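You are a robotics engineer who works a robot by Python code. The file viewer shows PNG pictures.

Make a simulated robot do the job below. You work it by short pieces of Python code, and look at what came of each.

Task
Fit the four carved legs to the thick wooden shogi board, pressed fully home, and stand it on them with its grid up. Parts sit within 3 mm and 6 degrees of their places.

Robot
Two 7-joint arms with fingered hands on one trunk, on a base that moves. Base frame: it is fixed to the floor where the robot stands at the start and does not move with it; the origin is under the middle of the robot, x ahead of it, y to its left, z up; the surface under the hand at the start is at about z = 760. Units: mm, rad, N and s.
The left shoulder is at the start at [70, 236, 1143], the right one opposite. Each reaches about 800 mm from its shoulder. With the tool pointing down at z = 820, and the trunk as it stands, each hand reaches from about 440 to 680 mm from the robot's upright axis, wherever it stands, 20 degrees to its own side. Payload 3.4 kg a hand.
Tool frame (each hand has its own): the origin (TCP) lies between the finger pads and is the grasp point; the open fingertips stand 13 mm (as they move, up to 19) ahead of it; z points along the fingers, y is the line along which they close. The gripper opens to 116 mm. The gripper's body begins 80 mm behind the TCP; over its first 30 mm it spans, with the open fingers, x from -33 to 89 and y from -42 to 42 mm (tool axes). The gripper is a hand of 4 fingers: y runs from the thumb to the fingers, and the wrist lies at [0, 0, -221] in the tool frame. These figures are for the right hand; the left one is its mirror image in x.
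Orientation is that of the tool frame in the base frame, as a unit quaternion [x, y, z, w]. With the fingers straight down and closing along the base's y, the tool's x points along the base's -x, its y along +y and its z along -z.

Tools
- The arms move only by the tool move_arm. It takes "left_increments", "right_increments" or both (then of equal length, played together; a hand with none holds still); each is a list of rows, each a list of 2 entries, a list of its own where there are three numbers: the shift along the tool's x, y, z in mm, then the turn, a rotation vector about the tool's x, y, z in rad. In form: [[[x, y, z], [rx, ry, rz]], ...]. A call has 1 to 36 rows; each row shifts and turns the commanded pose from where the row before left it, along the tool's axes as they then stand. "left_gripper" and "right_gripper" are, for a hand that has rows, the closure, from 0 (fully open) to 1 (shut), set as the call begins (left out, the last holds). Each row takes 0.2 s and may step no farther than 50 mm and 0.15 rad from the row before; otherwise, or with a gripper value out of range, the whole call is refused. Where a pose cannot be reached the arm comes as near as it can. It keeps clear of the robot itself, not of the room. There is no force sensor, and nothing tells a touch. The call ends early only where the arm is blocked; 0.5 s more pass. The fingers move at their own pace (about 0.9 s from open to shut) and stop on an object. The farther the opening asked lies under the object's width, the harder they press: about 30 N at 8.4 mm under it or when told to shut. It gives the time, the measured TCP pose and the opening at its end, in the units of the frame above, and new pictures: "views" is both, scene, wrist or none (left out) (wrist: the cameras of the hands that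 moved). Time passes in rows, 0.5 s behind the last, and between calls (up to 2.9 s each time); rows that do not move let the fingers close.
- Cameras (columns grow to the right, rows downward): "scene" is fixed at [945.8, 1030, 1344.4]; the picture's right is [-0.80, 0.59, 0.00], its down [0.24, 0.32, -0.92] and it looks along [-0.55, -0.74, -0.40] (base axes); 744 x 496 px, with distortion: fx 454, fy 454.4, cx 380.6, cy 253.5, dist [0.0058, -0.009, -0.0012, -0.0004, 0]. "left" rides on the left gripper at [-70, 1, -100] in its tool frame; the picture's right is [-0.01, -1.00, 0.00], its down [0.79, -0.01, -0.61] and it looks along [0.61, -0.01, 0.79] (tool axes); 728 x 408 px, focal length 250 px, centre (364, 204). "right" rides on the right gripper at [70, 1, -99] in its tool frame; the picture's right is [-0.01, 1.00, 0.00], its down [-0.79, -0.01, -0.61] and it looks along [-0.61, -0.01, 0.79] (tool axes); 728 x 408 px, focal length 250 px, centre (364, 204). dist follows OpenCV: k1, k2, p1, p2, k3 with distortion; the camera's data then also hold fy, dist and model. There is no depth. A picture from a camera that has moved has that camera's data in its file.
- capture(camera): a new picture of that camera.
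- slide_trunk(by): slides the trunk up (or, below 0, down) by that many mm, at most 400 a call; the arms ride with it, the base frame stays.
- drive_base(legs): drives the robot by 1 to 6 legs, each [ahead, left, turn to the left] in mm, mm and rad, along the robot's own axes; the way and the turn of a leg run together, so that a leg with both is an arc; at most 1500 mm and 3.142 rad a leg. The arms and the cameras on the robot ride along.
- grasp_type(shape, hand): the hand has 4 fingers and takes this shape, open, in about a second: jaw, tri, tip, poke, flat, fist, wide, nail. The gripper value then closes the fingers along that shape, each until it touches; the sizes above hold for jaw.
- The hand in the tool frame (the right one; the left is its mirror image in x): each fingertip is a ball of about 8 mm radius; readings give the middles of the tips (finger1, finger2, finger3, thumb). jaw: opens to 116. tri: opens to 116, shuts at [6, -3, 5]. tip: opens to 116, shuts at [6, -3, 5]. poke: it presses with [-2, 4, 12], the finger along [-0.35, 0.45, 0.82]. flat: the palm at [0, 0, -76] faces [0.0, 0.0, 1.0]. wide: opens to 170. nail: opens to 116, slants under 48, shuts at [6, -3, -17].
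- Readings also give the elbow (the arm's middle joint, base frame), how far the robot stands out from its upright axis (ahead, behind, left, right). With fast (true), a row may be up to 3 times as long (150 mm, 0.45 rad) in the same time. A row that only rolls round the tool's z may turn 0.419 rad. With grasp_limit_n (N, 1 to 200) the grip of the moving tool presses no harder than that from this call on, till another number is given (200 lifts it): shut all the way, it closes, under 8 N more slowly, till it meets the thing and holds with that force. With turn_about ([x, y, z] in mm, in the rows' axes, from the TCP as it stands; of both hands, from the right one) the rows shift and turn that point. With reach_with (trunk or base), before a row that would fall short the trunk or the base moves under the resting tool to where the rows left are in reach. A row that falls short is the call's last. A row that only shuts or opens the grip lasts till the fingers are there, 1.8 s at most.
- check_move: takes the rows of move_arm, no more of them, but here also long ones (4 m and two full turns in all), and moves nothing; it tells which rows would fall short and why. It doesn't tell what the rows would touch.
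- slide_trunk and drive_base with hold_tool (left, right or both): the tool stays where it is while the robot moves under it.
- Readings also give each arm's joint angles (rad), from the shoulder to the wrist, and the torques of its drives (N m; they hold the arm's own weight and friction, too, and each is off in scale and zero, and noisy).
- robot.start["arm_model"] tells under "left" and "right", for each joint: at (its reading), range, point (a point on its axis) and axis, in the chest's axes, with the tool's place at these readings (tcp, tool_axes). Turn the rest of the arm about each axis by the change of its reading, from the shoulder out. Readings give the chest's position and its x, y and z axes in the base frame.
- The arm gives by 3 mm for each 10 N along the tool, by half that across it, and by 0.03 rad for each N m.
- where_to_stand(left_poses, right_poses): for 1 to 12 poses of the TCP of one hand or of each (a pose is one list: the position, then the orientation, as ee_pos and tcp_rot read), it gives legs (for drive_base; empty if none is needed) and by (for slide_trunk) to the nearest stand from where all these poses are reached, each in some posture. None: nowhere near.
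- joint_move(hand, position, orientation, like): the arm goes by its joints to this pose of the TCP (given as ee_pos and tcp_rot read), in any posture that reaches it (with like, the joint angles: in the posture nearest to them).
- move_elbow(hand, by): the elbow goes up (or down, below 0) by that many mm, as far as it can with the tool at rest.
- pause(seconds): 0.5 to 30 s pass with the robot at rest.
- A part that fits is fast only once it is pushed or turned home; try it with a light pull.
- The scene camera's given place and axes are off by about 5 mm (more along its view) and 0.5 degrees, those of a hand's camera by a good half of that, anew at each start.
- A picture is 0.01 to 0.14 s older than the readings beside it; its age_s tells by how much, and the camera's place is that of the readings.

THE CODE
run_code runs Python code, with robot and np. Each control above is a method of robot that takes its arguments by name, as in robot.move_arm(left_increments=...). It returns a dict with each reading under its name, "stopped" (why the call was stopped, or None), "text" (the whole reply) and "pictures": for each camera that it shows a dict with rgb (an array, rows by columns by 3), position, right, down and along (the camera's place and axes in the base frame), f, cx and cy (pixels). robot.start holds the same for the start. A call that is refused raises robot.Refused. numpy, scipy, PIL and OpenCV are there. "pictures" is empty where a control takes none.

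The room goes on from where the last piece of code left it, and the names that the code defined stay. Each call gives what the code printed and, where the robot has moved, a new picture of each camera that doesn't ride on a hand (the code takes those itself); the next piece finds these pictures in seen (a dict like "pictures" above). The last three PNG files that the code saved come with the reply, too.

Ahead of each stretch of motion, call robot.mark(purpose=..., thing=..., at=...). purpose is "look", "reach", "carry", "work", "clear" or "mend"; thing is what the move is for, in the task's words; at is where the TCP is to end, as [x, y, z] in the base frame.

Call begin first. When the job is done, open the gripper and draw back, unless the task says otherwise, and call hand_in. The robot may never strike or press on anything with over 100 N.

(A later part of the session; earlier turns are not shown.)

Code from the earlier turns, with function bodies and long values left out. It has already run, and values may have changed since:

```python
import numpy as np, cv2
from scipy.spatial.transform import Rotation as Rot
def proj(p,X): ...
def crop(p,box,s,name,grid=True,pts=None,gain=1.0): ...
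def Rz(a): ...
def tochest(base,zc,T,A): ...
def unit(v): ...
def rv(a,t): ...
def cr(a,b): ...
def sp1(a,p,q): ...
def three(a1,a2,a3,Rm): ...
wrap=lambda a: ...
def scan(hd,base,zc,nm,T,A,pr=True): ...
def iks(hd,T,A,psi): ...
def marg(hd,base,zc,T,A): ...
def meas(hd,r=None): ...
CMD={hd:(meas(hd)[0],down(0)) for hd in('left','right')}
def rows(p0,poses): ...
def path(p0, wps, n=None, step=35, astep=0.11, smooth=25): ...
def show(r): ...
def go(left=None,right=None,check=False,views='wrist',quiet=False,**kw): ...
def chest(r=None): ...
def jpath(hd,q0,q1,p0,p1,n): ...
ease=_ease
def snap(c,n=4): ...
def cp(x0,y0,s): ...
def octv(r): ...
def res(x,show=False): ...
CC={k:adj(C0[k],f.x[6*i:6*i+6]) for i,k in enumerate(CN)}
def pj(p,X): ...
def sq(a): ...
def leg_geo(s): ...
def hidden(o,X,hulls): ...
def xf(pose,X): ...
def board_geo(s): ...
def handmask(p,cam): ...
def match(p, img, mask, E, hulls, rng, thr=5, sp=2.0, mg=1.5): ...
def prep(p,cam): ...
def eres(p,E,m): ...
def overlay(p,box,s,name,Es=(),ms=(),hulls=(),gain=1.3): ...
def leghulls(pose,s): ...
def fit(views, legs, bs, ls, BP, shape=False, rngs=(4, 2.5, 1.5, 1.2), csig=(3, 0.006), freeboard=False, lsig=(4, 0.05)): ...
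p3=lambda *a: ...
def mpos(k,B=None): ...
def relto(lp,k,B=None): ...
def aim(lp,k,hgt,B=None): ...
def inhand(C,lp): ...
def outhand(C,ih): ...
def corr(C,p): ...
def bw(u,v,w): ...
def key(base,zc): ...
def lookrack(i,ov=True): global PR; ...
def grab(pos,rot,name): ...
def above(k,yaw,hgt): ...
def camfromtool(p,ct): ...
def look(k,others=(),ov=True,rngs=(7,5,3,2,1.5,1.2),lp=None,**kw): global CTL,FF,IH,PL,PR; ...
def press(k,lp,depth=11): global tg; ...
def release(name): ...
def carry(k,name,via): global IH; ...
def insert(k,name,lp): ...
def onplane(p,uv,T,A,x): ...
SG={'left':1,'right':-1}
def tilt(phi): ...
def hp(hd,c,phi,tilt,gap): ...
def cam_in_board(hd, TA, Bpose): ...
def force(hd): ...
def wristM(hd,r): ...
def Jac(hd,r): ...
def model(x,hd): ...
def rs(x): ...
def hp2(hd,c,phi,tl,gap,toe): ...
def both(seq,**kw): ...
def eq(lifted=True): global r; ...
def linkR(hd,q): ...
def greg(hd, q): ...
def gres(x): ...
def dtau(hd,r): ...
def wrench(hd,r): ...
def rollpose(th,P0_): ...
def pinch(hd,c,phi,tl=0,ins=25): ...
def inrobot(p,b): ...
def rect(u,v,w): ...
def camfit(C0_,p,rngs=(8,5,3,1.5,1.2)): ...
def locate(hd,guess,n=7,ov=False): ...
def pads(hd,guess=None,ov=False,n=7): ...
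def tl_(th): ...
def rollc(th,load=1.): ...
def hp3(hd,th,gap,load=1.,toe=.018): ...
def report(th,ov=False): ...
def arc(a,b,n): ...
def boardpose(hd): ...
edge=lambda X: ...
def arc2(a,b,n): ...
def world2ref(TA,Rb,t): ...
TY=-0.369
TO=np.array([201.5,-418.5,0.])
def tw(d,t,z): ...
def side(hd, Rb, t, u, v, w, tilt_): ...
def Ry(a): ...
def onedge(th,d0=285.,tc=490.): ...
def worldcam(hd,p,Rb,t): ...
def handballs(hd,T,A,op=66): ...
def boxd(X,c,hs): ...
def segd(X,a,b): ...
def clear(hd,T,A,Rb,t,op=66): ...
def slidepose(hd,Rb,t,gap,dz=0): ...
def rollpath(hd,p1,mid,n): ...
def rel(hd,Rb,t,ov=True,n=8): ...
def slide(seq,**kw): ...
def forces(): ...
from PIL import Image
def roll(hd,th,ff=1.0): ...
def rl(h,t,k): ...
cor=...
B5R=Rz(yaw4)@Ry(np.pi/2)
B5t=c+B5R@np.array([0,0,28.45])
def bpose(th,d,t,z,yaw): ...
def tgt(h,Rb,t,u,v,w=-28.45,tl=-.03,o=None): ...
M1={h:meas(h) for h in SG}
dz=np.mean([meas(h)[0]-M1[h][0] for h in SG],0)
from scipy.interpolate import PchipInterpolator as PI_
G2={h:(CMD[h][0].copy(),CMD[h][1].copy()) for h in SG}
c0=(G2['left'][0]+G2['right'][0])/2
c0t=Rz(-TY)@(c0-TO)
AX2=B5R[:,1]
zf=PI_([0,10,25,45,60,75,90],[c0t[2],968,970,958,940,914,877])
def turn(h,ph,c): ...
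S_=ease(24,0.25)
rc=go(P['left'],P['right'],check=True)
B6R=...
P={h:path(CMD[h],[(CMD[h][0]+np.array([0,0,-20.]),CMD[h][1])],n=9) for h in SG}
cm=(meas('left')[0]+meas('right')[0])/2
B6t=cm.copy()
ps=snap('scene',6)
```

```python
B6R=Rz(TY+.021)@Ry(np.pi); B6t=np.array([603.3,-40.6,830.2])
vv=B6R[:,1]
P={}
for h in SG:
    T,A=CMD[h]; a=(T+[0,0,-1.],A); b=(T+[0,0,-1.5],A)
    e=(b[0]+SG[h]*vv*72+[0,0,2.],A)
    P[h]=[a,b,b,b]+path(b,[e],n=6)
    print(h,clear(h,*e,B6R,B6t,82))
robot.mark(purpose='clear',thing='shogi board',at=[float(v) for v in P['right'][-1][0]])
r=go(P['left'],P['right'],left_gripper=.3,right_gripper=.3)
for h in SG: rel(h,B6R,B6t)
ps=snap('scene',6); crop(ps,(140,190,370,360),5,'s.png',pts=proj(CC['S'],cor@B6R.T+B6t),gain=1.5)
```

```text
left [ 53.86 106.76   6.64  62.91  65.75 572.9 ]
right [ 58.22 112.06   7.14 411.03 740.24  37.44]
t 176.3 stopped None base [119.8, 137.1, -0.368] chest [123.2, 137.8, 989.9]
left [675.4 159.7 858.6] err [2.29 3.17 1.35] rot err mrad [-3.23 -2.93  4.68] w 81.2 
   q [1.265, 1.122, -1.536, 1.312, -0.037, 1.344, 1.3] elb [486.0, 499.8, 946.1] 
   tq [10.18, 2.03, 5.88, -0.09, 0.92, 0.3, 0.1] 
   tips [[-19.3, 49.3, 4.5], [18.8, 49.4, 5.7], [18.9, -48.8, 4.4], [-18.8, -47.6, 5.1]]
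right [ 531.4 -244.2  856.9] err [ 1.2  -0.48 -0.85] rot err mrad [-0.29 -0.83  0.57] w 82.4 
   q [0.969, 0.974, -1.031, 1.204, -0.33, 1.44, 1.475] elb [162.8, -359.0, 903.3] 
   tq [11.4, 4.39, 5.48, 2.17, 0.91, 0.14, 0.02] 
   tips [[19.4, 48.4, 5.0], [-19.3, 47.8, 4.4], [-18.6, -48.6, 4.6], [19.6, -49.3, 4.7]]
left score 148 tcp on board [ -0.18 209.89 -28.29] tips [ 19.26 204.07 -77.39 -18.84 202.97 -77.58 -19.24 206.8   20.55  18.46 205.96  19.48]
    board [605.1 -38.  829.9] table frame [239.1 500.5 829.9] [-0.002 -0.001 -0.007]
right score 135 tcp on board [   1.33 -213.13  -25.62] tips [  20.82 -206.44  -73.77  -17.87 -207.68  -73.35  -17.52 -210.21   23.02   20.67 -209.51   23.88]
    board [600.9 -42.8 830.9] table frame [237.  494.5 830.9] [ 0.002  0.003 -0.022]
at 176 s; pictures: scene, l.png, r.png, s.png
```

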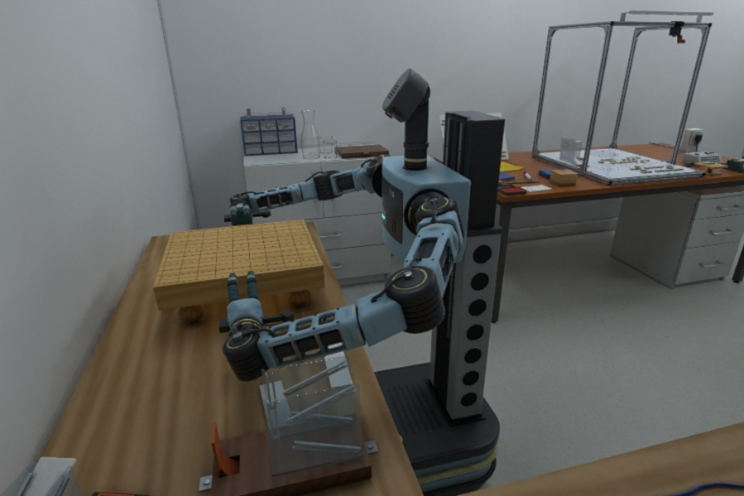

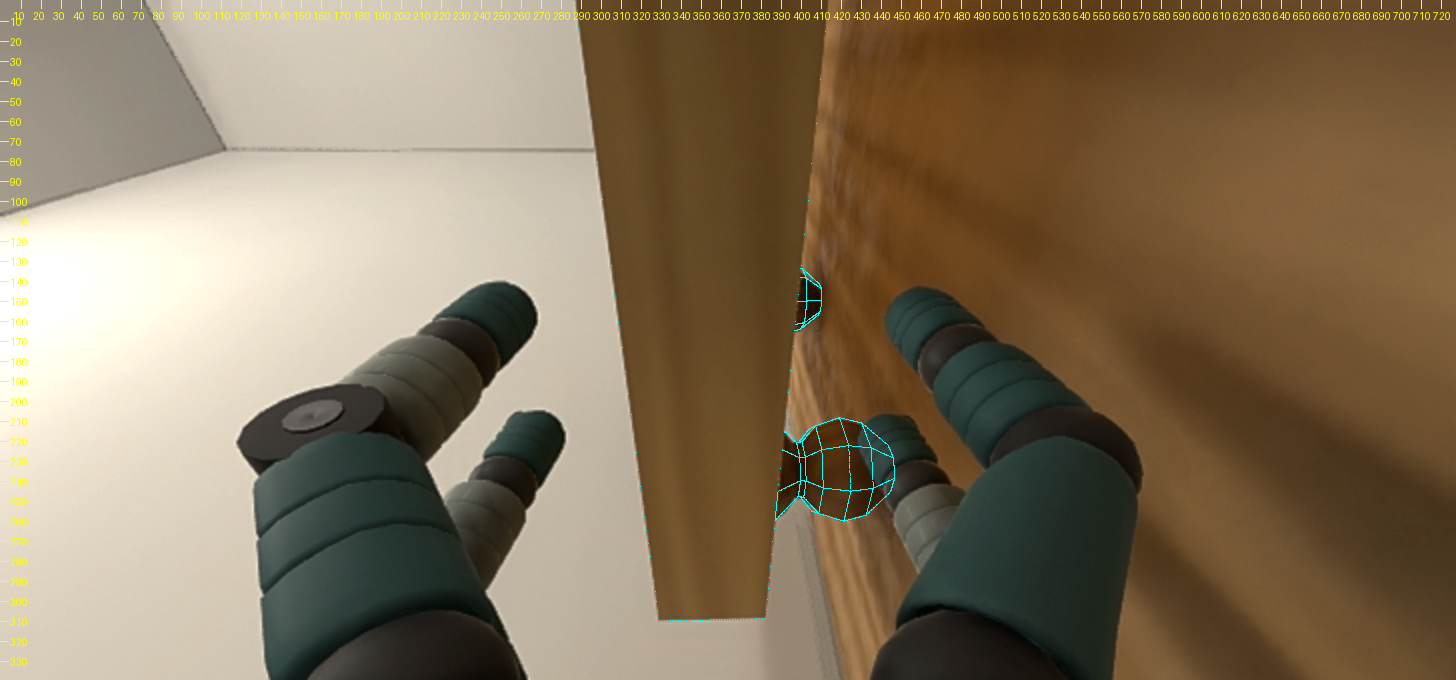

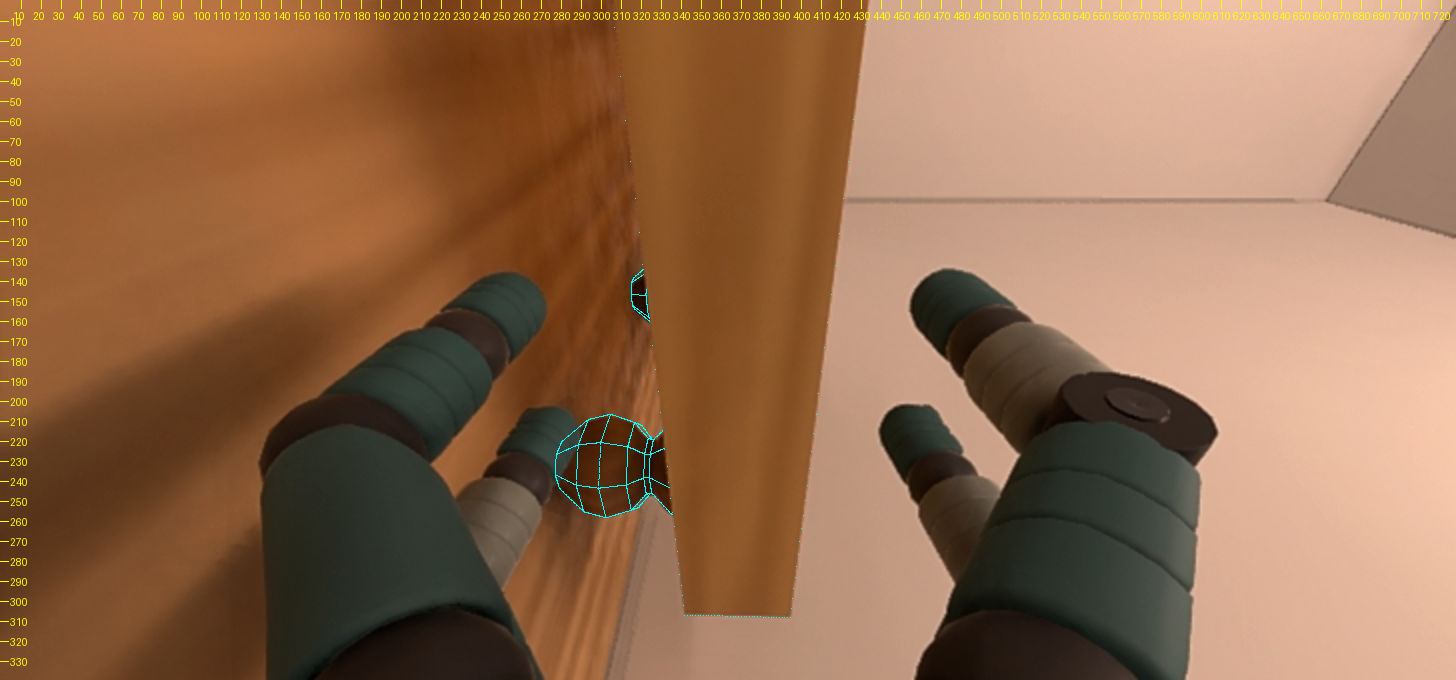

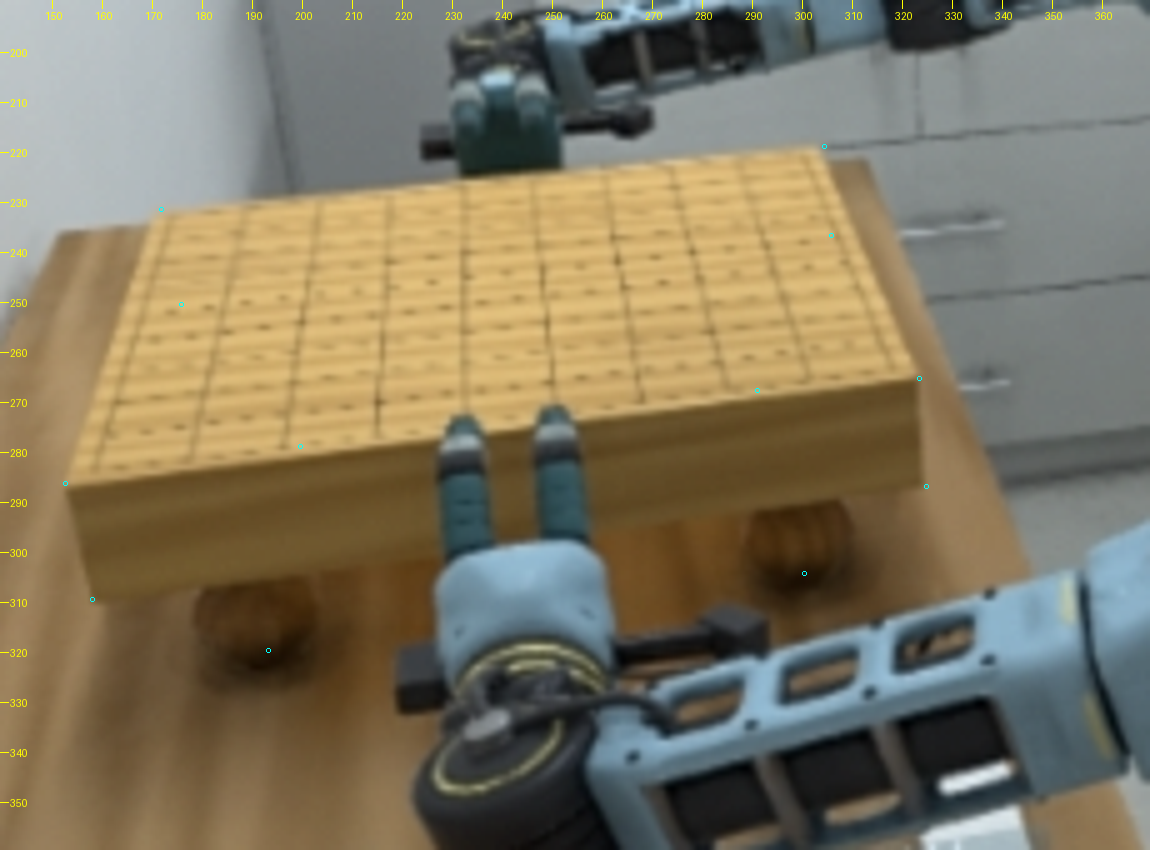

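```python
back=Rz(TY)@np.array([-1.,0,0])
E1={h:(CMD[h][0]+np.array([0,0,70.])+back*10,CMD[h][1]) for h in SG}
E2={h:(CMD[h][0]+np.array([0,0,170.])+back*110+SG[h]*vv*15,CMD[h][1]) for h in SG}
robot.mark(purpose='clear',thing='shogi board',at=[float(v) for v in E2['right'][0]])
P={h:path(CMD[h],[E1[h],E2[h]],n=10) for h in SG}
rc=go(P['left'],P['right'],check=True)
if 'every row is in reach' in rc['text']:
    r=go(P['left'][:4],P['right'][:4],quiet=True,views='none'); print([meas(h)[0] for h in SG])
    if not r['stopped']:
        r=go(P['left'][4:],P['right'][4:],left_gripper=0.,right_gripper=0.)
ps=snap('scene',8); crop(ps,(130,190,400,490),3.5,'s.png',pts=proj(CC['S'],cor@B6R.T+B6t),gain=1.4)
p0=robot.start['pictures']['scene']; crop(p0,(130,190,400,490),3.5,'s0.png',gain=1.4)
a=[snap(h,3)['rgb'] for h in SG]; Image.fromarray(np.vstack(a)).save('h.png')
```

```text
every row is in reach
left fingertips at the last pose, as now bent (base frame): [[557.0, 213.0, 1078.0], [593.0, 200.0, 1078.0], [594.0, 204.0, 980.0], [559.0, 215.0, 981.0]]
right fingertips at the last pose, as now bent (base frame): [[407.0, -206.0, 1076.0], [443.0, -219.0, 1075.0], [442.0, -222.0, 979.0], [406.0, -209.0, 978.0]]
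[array([659.9, 165. , 933.6]), array([ 514.4, -238.5,  934.1])]
t 179.4 stopped None base [119.7, 137.1, -0.368] chest [122.7, 136.9, 991.3]
left [ 575.5  211.5 1029.9] err [-0.13  1.19  2.65] rot err mrad [-1.86 -3.16  4.92] w 116.3 
   q [1.515, 1.595, -1.377, 1.871, -0.031, 1.269, 1.714] elb [389.4, 577.6, 994.7] 
   tq [6.0, 1.01, 6.14, -0.6, 1.03, -0.01, -0.04] 
   tips [[-19.1, 66.5, 5.1], [19.0, 66.3, 5.3], [19.5, -66.1, 5.0], [-17.9, -66.1, 4.4]]
right [ 423.5 -220.7 1029.4] err [ 1.01 -2.55  1.65] rot err mrad [-3.32 -1.76 -0.8 ] w 115.8 
   q [1.031, 1.471, -0.86, 1.792, -0.094, 1.306, 1.763] elb [48.7, -379.1, 984.1] 
   tq [7.91, 3.95, 5.93, 0.05, 0.9, -0.07, 0.01] 
   tips [[18.4, 65.8, 4.9], [-19.1, 65.9, 5.1], [-19.1, -67.1, 5.7], [18.9, -65.9, 4.3]]
at 179 s; pictures: scene, s.png, s0.png, h.png
```

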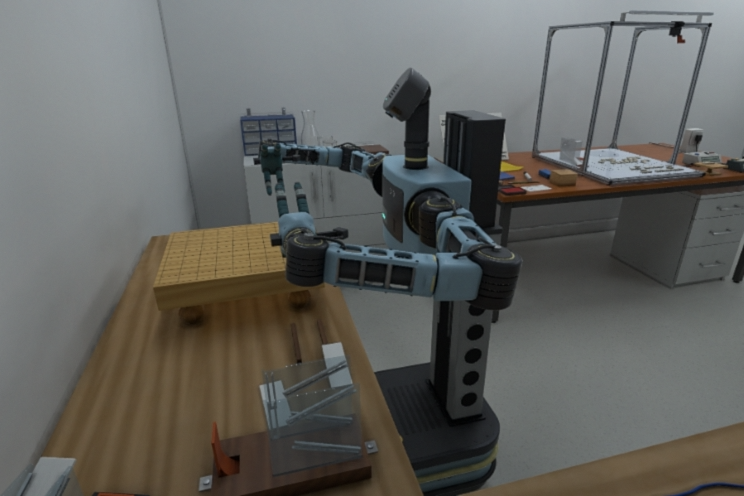

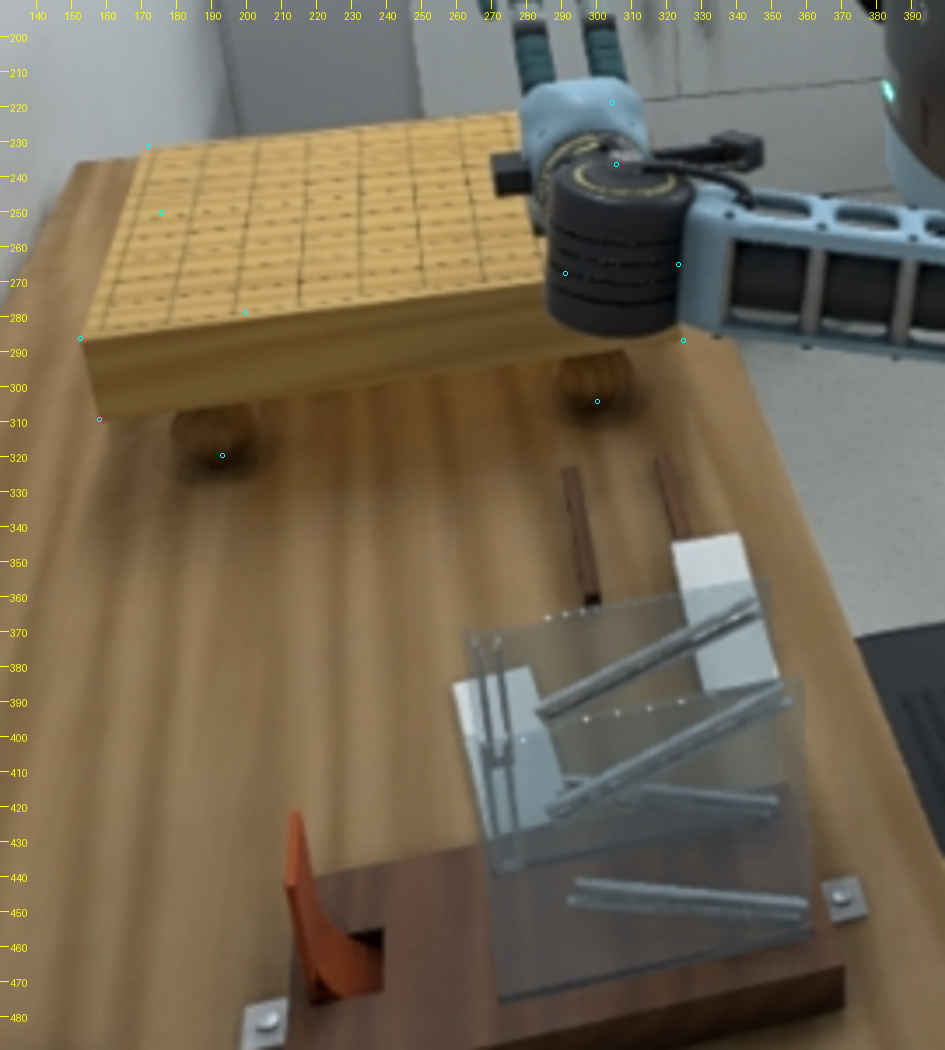

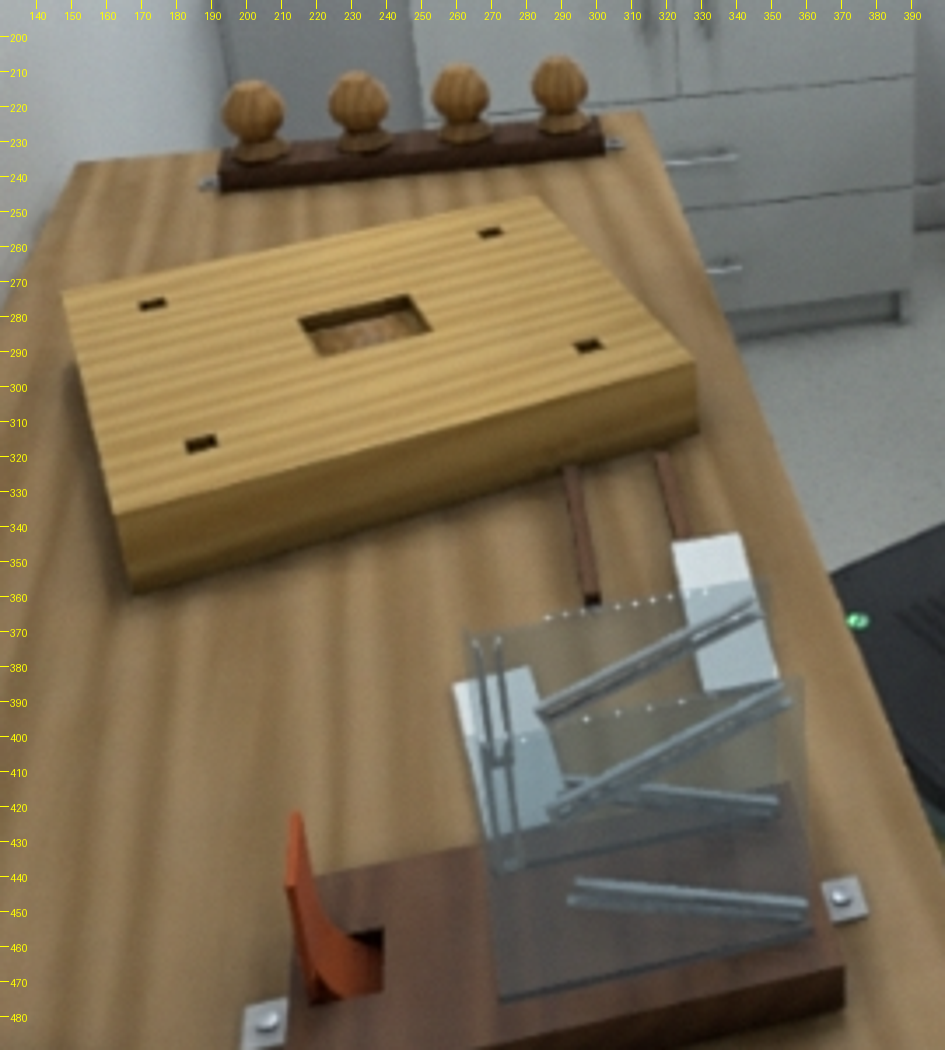

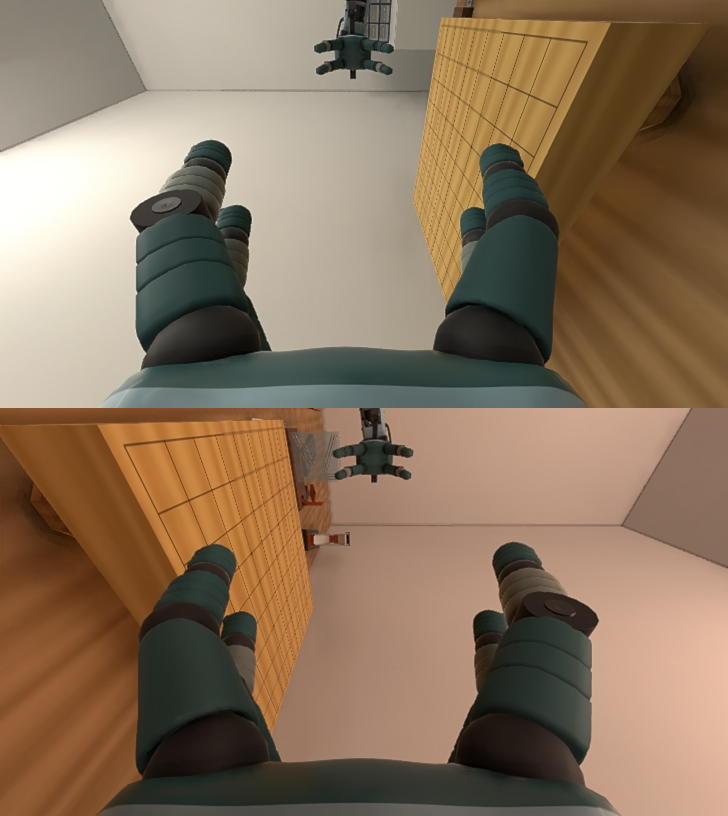

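Request:
hand_in()

```text
Handed in.
```

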